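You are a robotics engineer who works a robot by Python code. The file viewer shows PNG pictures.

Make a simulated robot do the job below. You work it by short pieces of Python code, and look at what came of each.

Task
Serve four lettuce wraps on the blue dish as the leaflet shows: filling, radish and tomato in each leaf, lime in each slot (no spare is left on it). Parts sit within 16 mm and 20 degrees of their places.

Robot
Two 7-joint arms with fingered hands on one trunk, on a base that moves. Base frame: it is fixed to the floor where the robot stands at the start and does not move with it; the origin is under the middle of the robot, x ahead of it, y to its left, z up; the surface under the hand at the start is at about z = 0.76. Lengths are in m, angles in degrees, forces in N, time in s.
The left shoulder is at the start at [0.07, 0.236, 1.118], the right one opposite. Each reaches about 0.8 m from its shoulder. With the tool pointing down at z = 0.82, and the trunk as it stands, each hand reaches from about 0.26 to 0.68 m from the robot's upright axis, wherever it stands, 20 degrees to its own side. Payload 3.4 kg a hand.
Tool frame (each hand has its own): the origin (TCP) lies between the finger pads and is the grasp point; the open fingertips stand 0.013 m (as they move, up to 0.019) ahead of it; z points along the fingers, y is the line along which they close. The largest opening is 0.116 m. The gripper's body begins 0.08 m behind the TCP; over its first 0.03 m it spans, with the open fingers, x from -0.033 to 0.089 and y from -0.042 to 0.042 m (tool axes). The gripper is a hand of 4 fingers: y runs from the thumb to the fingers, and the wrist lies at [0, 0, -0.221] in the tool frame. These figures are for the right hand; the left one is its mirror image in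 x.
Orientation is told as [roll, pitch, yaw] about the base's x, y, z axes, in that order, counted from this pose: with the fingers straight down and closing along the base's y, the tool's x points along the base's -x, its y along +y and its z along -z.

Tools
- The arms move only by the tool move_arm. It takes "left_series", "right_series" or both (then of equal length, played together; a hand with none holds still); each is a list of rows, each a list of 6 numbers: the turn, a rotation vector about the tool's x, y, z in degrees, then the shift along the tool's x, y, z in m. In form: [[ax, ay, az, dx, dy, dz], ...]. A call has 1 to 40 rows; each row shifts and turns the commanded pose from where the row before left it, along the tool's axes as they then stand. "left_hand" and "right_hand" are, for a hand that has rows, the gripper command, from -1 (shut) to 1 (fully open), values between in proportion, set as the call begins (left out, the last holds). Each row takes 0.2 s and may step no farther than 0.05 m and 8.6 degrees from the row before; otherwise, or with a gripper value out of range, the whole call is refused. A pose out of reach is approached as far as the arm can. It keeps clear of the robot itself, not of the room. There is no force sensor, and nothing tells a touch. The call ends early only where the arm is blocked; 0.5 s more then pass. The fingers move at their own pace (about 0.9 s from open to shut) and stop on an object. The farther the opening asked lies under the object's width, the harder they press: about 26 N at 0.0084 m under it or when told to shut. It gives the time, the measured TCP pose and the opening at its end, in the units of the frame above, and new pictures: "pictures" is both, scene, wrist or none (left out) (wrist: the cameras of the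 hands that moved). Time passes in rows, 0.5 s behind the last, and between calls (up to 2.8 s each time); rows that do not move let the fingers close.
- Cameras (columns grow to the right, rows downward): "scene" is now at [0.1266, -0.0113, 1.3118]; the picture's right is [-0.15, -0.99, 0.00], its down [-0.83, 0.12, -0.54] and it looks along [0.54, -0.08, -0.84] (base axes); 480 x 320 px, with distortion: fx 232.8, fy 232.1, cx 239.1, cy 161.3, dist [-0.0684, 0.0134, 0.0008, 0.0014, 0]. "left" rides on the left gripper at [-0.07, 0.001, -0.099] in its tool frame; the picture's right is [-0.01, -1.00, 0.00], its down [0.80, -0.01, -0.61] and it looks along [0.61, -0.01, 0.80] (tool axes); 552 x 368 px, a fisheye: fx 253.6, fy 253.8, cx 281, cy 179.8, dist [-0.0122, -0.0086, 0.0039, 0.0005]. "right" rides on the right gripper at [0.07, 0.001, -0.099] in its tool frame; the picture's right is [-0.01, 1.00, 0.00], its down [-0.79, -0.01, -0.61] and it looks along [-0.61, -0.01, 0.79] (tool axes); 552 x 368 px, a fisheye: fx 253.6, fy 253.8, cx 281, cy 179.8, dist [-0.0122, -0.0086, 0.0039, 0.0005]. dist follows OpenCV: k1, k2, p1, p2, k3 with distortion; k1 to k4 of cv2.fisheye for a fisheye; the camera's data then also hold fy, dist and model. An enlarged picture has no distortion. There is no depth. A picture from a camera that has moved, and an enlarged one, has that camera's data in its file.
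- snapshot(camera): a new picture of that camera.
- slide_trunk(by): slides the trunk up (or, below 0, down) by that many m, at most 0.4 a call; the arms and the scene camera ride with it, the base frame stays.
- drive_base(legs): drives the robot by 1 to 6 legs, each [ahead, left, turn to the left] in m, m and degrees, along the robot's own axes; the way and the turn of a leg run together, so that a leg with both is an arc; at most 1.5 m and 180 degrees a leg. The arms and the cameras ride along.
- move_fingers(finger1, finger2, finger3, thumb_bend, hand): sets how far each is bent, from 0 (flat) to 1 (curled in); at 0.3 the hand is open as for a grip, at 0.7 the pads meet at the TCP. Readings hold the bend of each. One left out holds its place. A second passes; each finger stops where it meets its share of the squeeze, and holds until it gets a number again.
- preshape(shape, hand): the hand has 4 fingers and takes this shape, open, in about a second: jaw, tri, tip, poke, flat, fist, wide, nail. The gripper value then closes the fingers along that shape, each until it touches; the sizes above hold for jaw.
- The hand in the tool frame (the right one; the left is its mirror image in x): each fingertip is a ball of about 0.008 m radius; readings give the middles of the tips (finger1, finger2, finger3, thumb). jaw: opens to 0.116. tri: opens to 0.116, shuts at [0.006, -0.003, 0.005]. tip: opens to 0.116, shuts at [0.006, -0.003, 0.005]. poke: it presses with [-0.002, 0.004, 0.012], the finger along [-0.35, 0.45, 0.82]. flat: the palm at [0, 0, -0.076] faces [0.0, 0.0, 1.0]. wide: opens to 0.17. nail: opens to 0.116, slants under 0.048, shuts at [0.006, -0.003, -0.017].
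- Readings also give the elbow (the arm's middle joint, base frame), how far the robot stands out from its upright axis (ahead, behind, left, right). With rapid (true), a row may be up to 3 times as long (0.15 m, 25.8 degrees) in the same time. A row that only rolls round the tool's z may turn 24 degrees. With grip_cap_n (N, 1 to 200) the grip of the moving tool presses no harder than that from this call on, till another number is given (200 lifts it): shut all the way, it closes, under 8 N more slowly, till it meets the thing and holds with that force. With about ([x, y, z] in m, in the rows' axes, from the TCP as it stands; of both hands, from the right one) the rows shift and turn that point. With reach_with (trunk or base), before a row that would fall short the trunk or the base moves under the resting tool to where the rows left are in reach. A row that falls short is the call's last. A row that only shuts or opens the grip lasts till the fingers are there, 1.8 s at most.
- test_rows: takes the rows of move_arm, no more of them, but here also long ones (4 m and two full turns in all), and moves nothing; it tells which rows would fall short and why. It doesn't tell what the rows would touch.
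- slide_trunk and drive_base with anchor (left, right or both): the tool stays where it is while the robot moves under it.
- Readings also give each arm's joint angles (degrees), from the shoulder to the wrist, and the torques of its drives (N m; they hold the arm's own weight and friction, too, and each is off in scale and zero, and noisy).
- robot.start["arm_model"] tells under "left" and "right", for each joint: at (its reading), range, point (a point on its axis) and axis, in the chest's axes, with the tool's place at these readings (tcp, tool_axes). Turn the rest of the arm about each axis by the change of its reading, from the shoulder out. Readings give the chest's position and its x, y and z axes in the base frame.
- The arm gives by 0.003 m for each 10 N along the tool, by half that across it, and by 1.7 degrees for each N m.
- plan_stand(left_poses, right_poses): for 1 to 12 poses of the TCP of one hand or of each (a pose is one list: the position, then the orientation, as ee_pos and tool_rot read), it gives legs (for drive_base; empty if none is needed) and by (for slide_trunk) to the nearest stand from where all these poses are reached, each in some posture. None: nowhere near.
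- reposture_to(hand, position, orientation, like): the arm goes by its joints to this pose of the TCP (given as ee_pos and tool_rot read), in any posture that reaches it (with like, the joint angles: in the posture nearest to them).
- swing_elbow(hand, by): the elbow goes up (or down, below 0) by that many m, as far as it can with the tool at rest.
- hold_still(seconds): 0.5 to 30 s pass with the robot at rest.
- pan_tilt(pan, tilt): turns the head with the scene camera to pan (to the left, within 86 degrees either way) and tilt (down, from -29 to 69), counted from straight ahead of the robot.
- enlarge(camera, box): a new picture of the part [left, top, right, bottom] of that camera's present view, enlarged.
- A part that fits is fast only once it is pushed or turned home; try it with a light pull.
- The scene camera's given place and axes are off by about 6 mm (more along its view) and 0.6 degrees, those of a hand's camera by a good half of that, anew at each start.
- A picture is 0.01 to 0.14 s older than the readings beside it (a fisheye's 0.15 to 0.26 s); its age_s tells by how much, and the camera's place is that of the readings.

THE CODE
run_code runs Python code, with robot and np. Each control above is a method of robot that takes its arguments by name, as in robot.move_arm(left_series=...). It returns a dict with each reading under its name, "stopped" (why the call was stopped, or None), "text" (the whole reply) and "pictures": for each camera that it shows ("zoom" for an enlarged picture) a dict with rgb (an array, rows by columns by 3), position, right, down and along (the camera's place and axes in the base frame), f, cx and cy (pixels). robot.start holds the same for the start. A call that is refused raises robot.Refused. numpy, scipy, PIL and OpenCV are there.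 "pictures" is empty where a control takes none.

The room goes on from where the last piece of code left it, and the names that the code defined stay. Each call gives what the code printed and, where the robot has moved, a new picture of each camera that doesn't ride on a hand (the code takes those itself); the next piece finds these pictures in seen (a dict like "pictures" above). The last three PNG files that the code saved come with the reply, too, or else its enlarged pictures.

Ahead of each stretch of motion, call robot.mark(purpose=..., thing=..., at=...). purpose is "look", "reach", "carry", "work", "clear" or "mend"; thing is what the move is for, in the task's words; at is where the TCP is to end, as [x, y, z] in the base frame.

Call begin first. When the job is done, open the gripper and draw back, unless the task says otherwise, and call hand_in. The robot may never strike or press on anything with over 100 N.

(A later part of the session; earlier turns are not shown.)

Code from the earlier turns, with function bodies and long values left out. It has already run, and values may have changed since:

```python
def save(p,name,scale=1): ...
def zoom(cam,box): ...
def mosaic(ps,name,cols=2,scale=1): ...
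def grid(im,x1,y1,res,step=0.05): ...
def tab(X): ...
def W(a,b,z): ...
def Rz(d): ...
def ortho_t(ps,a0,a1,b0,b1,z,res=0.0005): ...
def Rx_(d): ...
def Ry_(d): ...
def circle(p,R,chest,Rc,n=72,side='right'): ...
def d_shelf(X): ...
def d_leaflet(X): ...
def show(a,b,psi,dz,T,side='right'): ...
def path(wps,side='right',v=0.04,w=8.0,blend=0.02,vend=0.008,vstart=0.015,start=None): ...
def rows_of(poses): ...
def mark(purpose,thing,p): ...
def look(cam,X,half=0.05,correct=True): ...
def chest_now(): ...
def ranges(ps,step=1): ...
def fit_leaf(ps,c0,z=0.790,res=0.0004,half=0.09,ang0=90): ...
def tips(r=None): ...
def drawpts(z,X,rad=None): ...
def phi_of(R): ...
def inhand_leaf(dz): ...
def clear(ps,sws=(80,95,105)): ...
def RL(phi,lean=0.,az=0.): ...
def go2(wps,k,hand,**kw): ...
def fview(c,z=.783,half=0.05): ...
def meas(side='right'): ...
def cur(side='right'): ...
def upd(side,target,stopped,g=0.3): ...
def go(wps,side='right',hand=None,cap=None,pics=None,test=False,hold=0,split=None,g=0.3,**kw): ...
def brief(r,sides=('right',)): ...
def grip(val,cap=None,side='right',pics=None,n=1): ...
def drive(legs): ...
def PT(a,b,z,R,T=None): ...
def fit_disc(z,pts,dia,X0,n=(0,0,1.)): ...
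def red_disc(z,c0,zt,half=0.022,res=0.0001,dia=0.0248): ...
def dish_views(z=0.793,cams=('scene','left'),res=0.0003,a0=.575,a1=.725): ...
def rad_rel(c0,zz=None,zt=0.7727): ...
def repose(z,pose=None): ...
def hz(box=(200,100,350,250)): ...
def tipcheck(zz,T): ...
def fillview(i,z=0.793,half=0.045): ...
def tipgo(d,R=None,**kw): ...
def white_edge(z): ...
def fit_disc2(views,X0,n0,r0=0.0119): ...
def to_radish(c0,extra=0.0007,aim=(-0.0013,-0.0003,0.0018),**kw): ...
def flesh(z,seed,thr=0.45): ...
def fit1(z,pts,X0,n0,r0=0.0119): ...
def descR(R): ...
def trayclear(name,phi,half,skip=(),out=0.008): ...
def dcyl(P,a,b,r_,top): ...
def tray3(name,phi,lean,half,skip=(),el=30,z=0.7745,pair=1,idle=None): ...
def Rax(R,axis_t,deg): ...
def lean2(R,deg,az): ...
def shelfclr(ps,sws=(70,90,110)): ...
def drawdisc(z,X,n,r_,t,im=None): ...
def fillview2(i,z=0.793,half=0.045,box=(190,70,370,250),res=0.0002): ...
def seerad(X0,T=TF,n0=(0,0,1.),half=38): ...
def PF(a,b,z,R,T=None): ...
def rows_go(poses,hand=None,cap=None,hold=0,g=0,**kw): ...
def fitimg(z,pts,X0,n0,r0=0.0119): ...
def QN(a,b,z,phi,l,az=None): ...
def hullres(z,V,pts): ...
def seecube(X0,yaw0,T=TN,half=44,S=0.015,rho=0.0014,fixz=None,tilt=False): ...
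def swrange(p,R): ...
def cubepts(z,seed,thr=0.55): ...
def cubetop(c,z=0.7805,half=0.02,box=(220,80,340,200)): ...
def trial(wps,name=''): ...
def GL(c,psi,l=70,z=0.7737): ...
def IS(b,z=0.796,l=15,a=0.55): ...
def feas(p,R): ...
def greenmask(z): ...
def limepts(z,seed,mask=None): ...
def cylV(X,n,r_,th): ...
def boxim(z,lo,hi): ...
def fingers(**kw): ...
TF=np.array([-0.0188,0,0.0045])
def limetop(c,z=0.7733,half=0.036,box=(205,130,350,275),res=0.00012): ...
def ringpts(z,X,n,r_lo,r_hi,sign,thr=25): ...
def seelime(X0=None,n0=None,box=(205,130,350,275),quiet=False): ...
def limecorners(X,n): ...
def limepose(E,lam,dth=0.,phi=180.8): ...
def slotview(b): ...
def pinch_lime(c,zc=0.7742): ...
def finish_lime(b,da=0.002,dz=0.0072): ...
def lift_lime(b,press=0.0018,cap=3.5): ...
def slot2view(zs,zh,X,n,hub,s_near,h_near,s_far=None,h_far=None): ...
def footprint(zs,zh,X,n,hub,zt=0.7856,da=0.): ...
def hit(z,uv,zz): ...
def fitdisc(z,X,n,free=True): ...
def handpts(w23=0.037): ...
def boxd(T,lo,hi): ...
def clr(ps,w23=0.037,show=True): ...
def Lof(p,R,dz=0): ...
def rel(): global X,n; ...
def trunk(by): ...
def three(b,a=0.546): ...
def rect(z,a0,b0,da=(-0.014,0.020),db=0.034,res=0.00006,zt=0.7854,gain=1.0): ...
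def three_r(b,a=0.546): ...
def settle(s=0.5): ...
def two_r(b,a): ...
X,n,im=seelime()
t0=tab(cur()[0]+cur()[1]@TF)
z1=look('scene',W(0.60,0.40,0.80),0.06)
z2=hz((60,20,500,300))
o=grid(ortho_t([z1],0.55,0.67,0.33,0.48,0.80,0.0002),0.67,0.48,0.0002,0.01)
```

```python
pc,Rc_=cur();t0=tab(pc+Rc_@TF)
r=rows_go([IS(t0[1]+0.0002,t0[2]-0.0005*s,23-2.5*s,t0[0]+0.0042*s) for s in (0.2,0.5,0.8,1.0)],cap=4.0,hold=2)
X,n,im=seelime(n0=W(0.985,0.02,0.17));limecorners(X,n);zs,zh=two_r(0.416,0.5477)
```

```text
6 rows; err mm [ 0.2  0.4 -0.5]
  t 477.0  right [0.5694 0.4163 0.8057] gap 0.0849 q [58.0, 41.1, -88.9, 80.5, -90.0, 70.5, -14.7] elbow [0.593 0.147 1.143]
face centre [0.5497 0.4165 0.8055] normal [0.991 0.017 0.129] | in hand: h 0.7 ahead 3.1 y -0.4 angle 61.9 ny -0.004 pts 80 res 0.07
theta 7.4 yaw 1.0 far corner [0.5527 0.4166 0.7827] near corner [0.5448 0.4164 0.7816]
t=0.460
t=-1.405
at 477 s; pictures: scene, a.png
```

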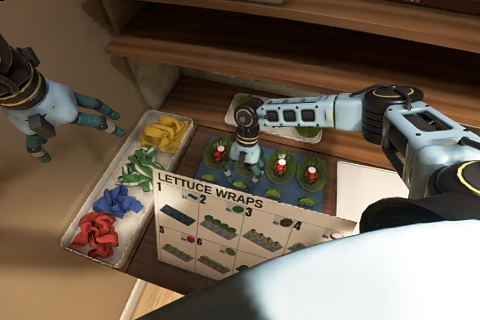

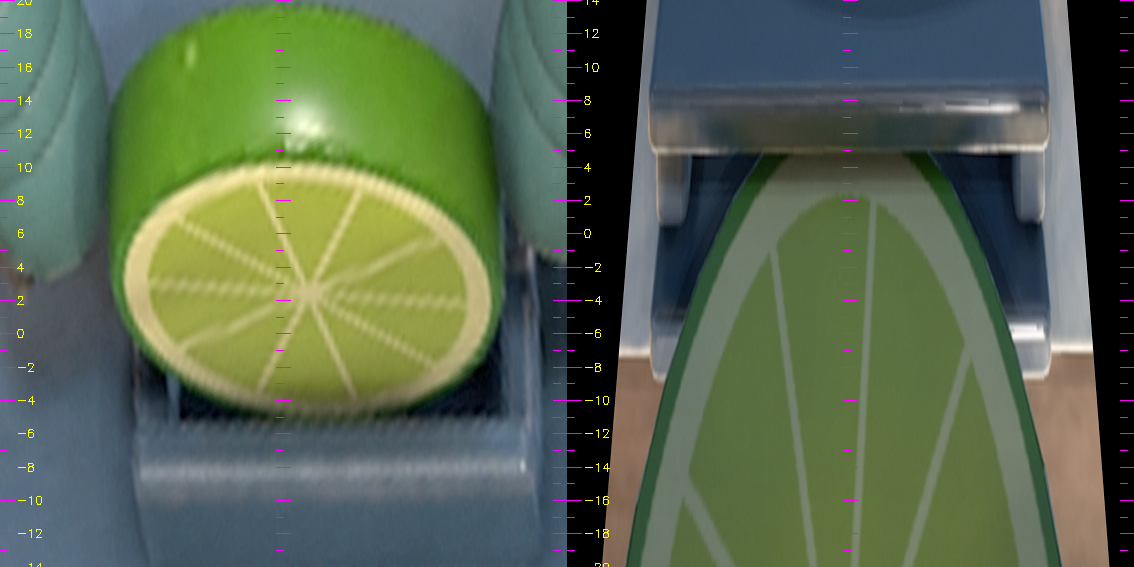

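```python
pc,Rc_=cur();t0=tab(pc+Rc_@TF)
r=rows_go([IS(t0[1]+0.0003*s,t0[2]+dz,20.5-2.5*s,t0[0]+0.0022*s) for s,dz in ((0.45,-0.0003),(0.85,-0.001),(1.0,-0.002),(1.0,-0.003))],cap=4.0,hold=2)
X,n,im=seelime(n0=W(0.998,0.02,0.05));limecorners(X,n);zs,zh=two_r(0.416,0.5477);print(tab(tips()).round(4))
z1=look('scene',W(0.59,0.37,0.80),0.03);z2=hz((300,90,460,220));mosaic([z1,z2],'b.png')
```

```text
6 rows; err mm [-1.1  1.2 -0.7]
  t 478.5  right [0.5704 0.4175 0.8034] gap 0.0849 q [58.2, 41.5, -89.7, 82.4, -92.9, 69.2, -12.2] elbow [0.589 0.145 1.146]
face centre [0.5504 0.4176 0.8021] normal [0.997 0.017 0.072] | in hand: h 0.7 ahead 3.3 y -0.4 angle 67.8 ny -0.004 pts 70 res 0.08
theta 4.1 yaw 1.0 far corner [0.5521 0.4177 0.7792] near corner [0.5441 0.4175 0.7786]
t=0.460
t=-1.345
[[0.5873 0.3675 0.7935]
 [0.5516 0.3871 0.8061]
 [0.5501 0.4473 0.8049]
 [0.586  0.4675 0.7938]]
at 479 s; pictures: scene, a.png, b.png
```

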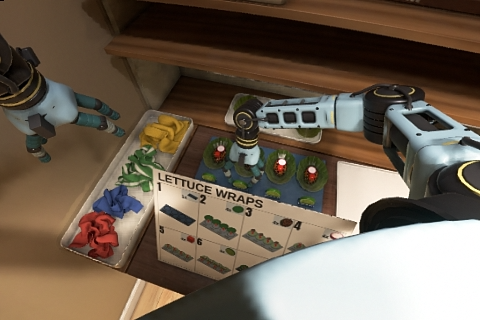

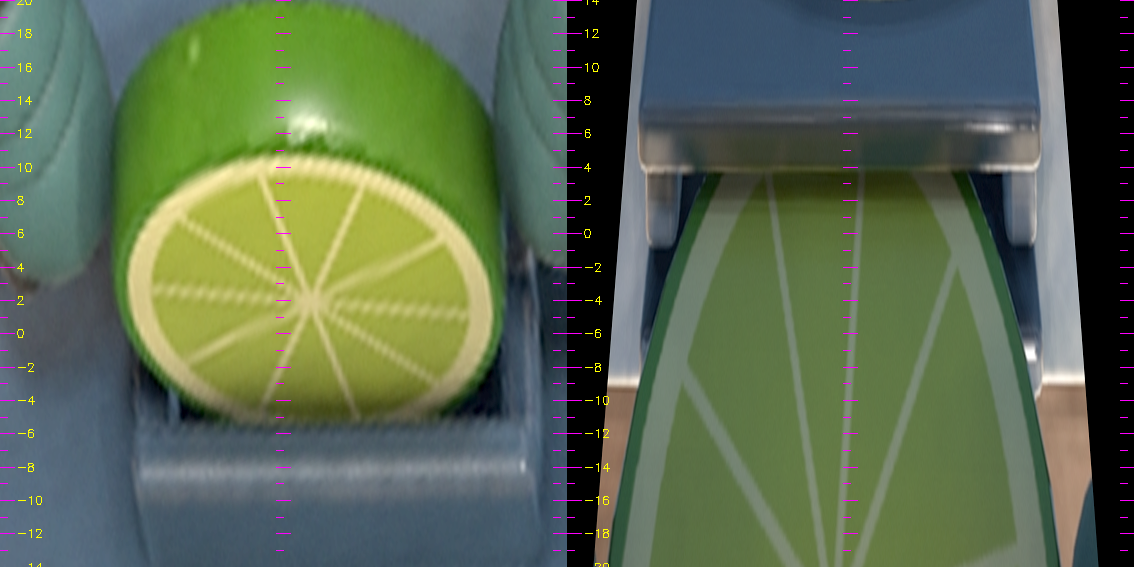

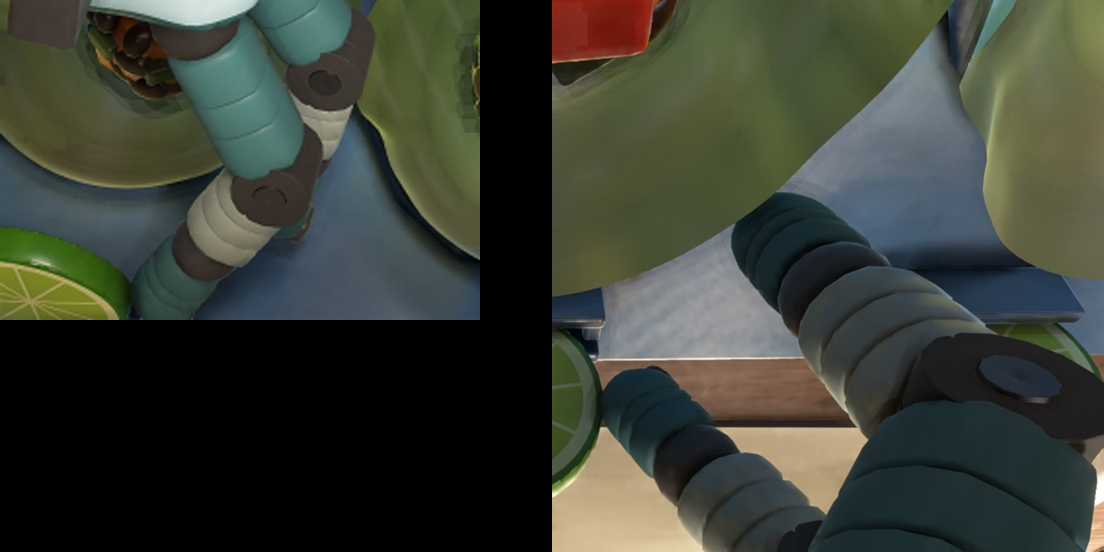

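```python
r=trunk(-0.004);print(tab(tips()).round(4),r['right_joint torques'])
mark('clear','lime',cur()[0]+[0,0,0.05])
r=fingers(finger2=0.505,finger3=0.505)
p,R=meas();X,n,im=seelime(p+R@TF+W(-0.0005,0,-0.005),W(1,0.014,0.03));limecorners(X,n);zs,zh=two_r(0.416,0.5477);mosaic([zs,zh],'b.png')
```

```text
t 479.6  right [0.571  0.4168 0.7994] gap 0.0849 q [57.8, 41.5, -89.2, 82.3, -93.3, 69.4, -12.3] elbow [0.591 0.145 1.14 ]
[[0.5879 0.3668 0.7893]
 [0.5521 0.3864 0.8019]
 [0.5508 0.4466 0.8009]
 [0.5867 0.4668 0.79  ]] [11.26, 2.34, 5.32, 1.4, 0.36, 0.0, -0.01]
t 480.4  fingers [0.41, 0.51, 0.52, 0.42] [[0.0185, 0.0502, 0.0043], [-0.0191, 0.035, 0.0048], [-0.0195, -0.0345, 0.0047], [0.0185, -0.0498, 0.0041]] 0.0849
face centre [0.5525 0.4152 0.7949] normal [ 1.     0.016 -0.001] | in hand: h -1.1 ahead 6.0 y 1.0 angle 71.9 ny -0.003 pts 58 res 0.06
theta -0.0 yaw 0.9 far corner [0.5525 0.4152 0.7719] near corner [0.5445 0.4151 0.7719]
t=0.463
t=-1.417
at 480 s; pictures: scene, a.png, b.png
```

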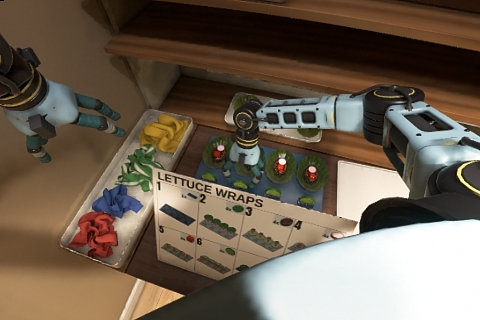

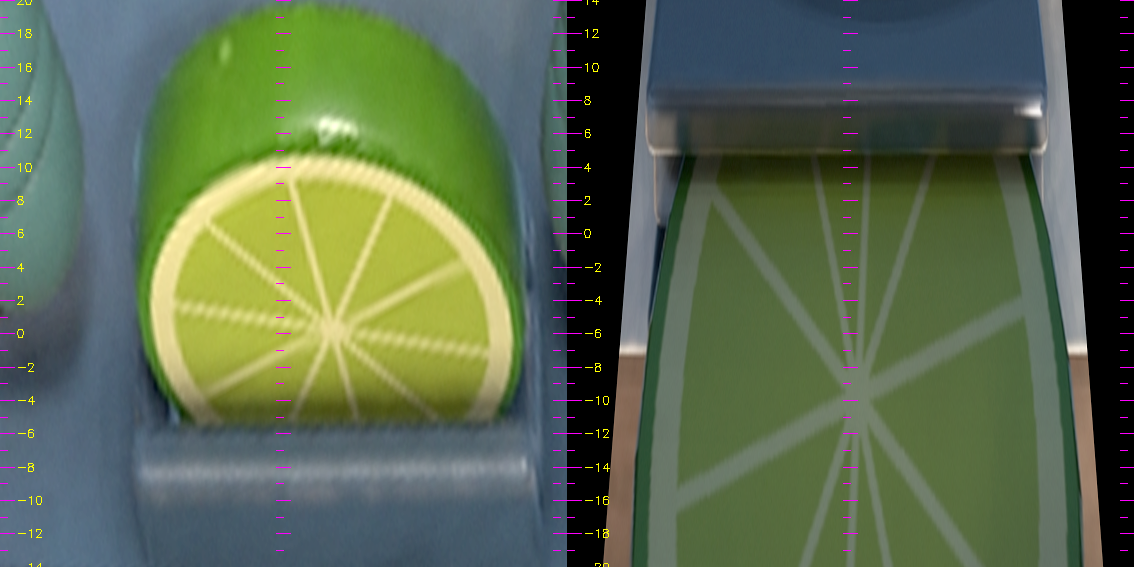

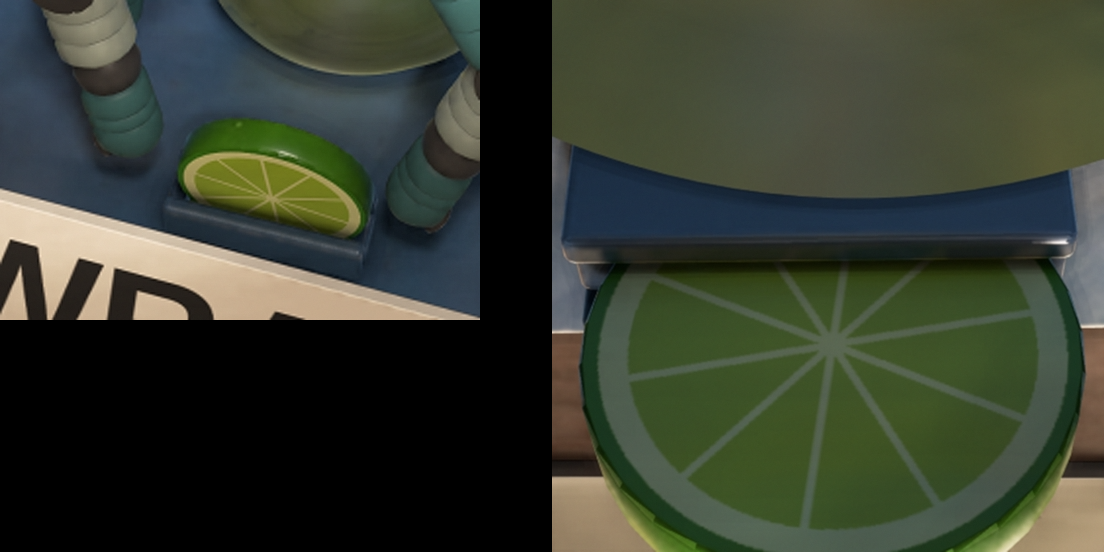

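```python
FULL=[0,1,2,3]
wps=[IS(0.4165,0.832,14,0.546),IS(0.412,0.872,6,0.546),(W(0.555,0.25,0.915),RL(172,0,0)),(W(0.55,0.0,0.93),RL(160,0,0))]
pp=go(wps,test=True);clr(pp,0.035);clr(pp[5:],0.066);shelfclr2(pp,(70,90,120));print([tab(q[0]).round(3) for q in pp[:8]])
```

```text
16 rows: every row is in reach
{'table': (0.0215, 0), 'dish': (0.0095, 0), 'slot': (0.0099, 0), 'lime': (0.0039, 0), 'leaf': (0.0003, 0), 'leaflet': (0.0584, 9), 'tray': (0.1428, 9)}
{'table': (0.1224, 0), 'dish': (0.1104, 0), 'slot': (0.0987, 0), 'lime': (0.0681, 0), 'leaf': (0.0783, 0), 'leaflet': (0.0584, 4), 'tray': (0.1417, 4)}
sw 70 shelf 0.027 leaflet 0.079 qend [ -64.   21.   62.  135. -120.   95.  -48.] L 0.273
sw 90 shelf 0.017 leaflet 0.079 qend [ -83.   30.   64.  135. -111.   79.  -41.] L 0.273
sw 120 shelf 0.007 leaflet 0.079 qend [-116.   41.   75.  135.  -99.   54.  -33.] L 0.273
[array([0.571, 0.416, 0.8  ]), array([0.568, 0.417, 0.819]), array([0.565, 0.415, 0.849]), array([0.564, 0.397, 0.878]), array([0.562, 0.361, 0.887]), array([0.56 , 0.325, 0.896]), array([0.557, 0.288, 0.905]), array([0.555, 0.252, 0.914])]
at 480 s; pictures: scene
```

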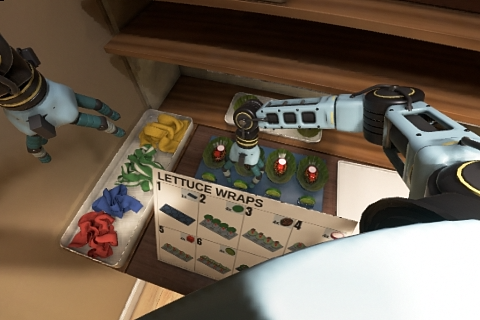

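```python
wps=[IS(0.4165,0.832,13,0.545),IS(0.414,0.868,6,0.544),(W(0.556,0.22,0.882),RL(172,4,205)),(W(0.575,-0.05,0.885),RL(135,22,-98))]
pp=go(wps,test=True,vstart=0.008);clr(pp,0.035);clr(pp[6:],0.066);shelfclr2(pp,(70,90,120))
mark('clear','lime',wps[-1][0])
r=go(wps,hand=1.0,cap=200,split=7,vstart=0.008,hold=2)
print(r['right_shape'],r['right_finger_gap'],r['left_finger_gap'])
```

```text
17 rows: every row is in reach
{'table': (0.0215, 0), 'dish': (0.0095, 0), 'slot': (0.0099, 0), 'lime': (0.0039, 0), 'leaf': (0.0003, 0), 'leaflet': (0.069, 17), 'tray': (0.0921, 17)}
{'table': (0.0883, 11), 'dish': (0.0854, 5), 'slot': (0.0751, 4), 'lime': (0.0425, 4), 'leaf': (0.0584, 4), 'leaflet': (0.069, 11), 'tray': (0.0828, 11)}
sw 70 shelf 0.028 leaflet 0.081 qend [ -57.   31.   46.  125. -145.  101.  -18.] L 0.316
sw 90 shelf 0.017 leaflet 0.091 qend [ -74.   43.   49.  125. -133.   90.   -5.] L 0.316
sw 120 shelf 0.006 leaflet 0.091 qend [-111.   59.   67.  125. -120.   69.   10.] L 0.316
19 rows; err mm [-0.2 -0.6 -1.3] deg [ 0.3  0.1 -0. ] swivel 128
  t 484.9  right [ 0.5748 -0.0506  0.8837] gap 0.1151 q [54.1, 119.0, -103.7, 125.7, -116.6, 63.0, 13.6] elbow [ 0.436 -0.109  1.314]
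nail 0.1151 0.1159
at 485 s; pictures: scene
```

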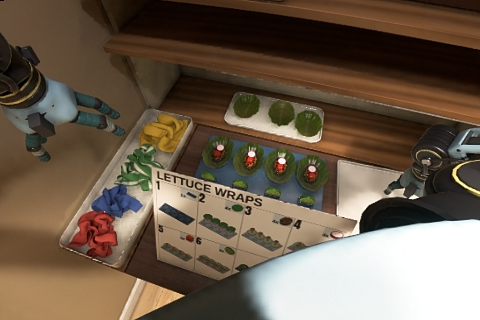

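```python
ims=dish_views(a0=0.51,a1=0.73);save({'rgb':np.vstack(ims)},'a.png')
z1=zoom('scene',(190,125,340,225));save(z1,'b.png',3)
z2=zoom('scene',(150,165,365,300));save(z2,'c.png',3)
```

```text
at 485 s; pictures: a.png, b.png, c.png
```

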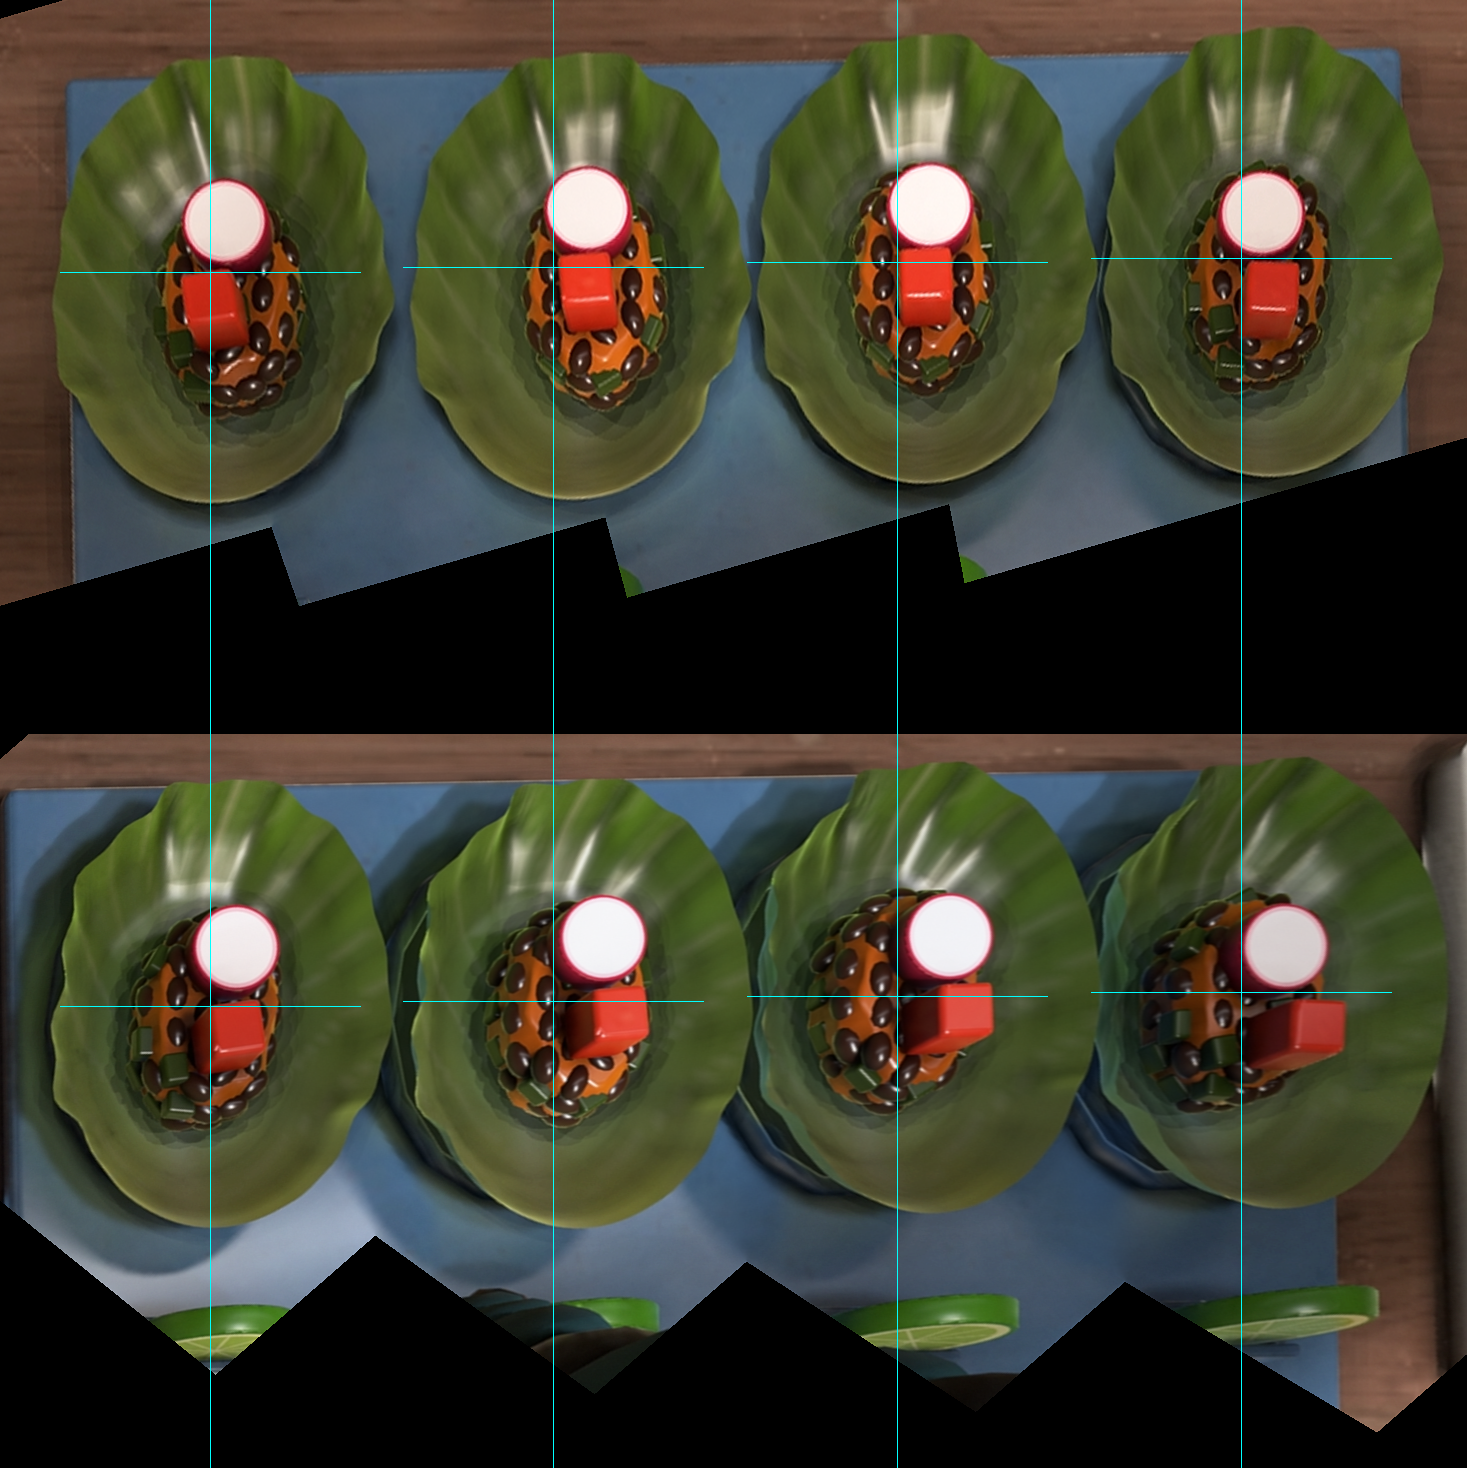

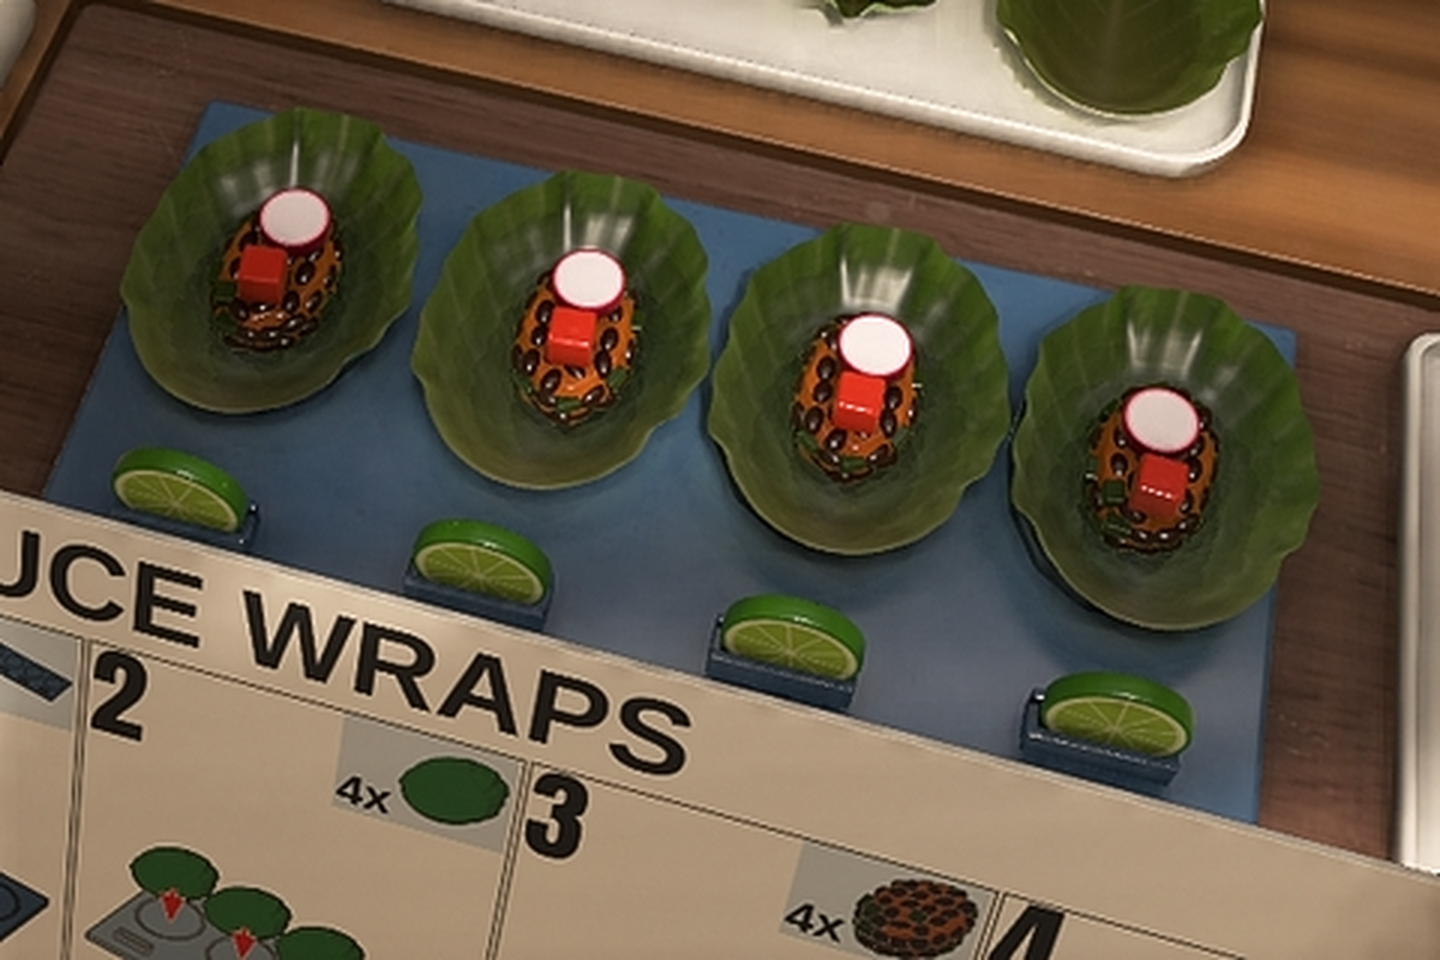

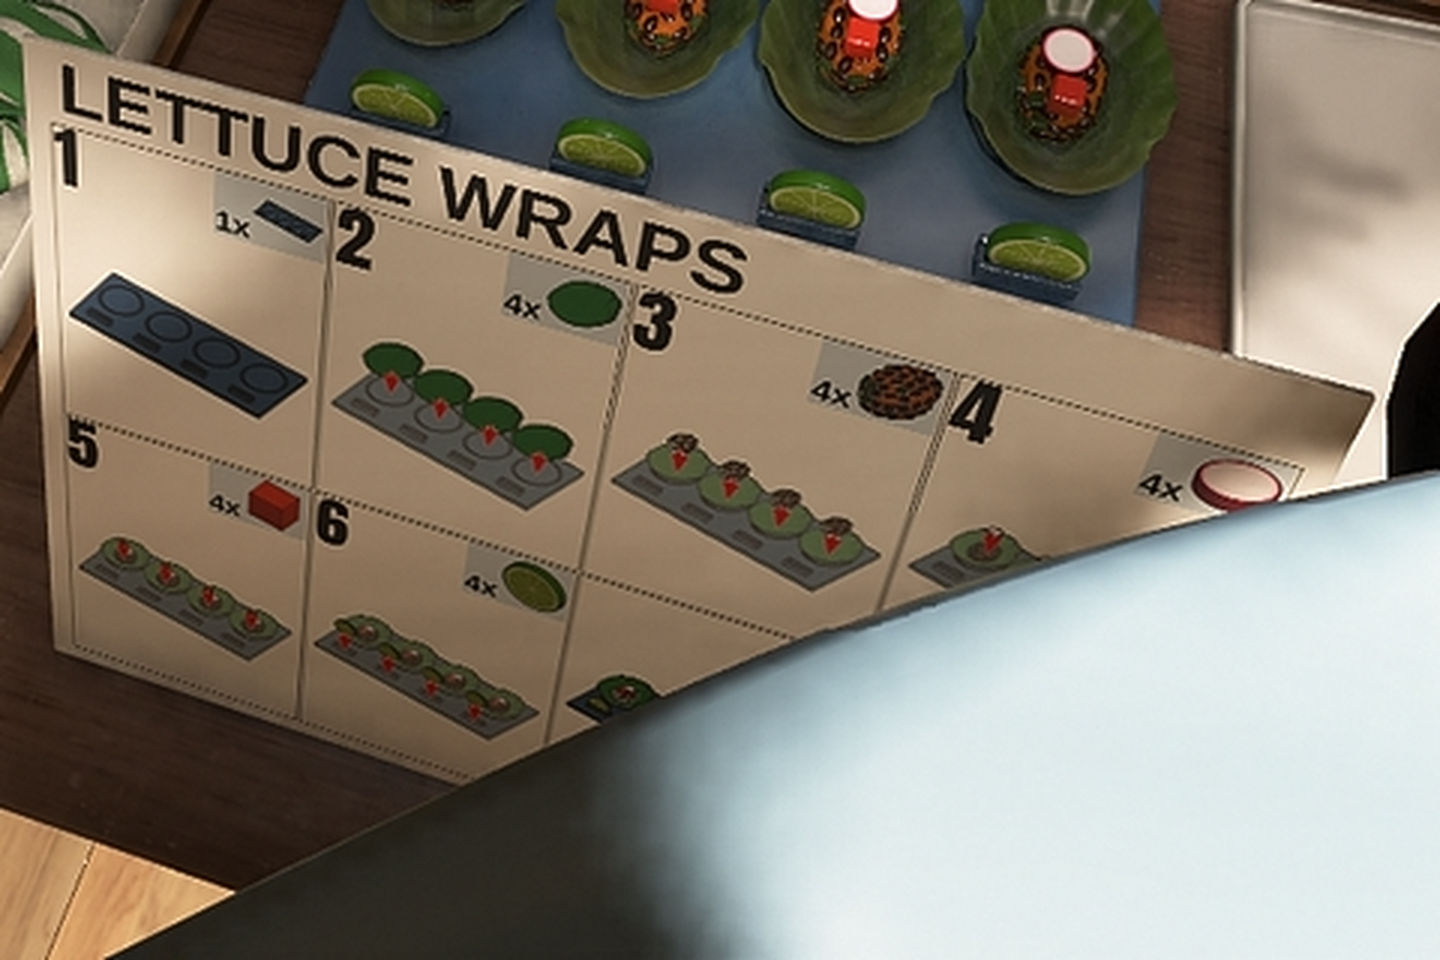

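Request:
hand_in()

```text
Handed in.
```

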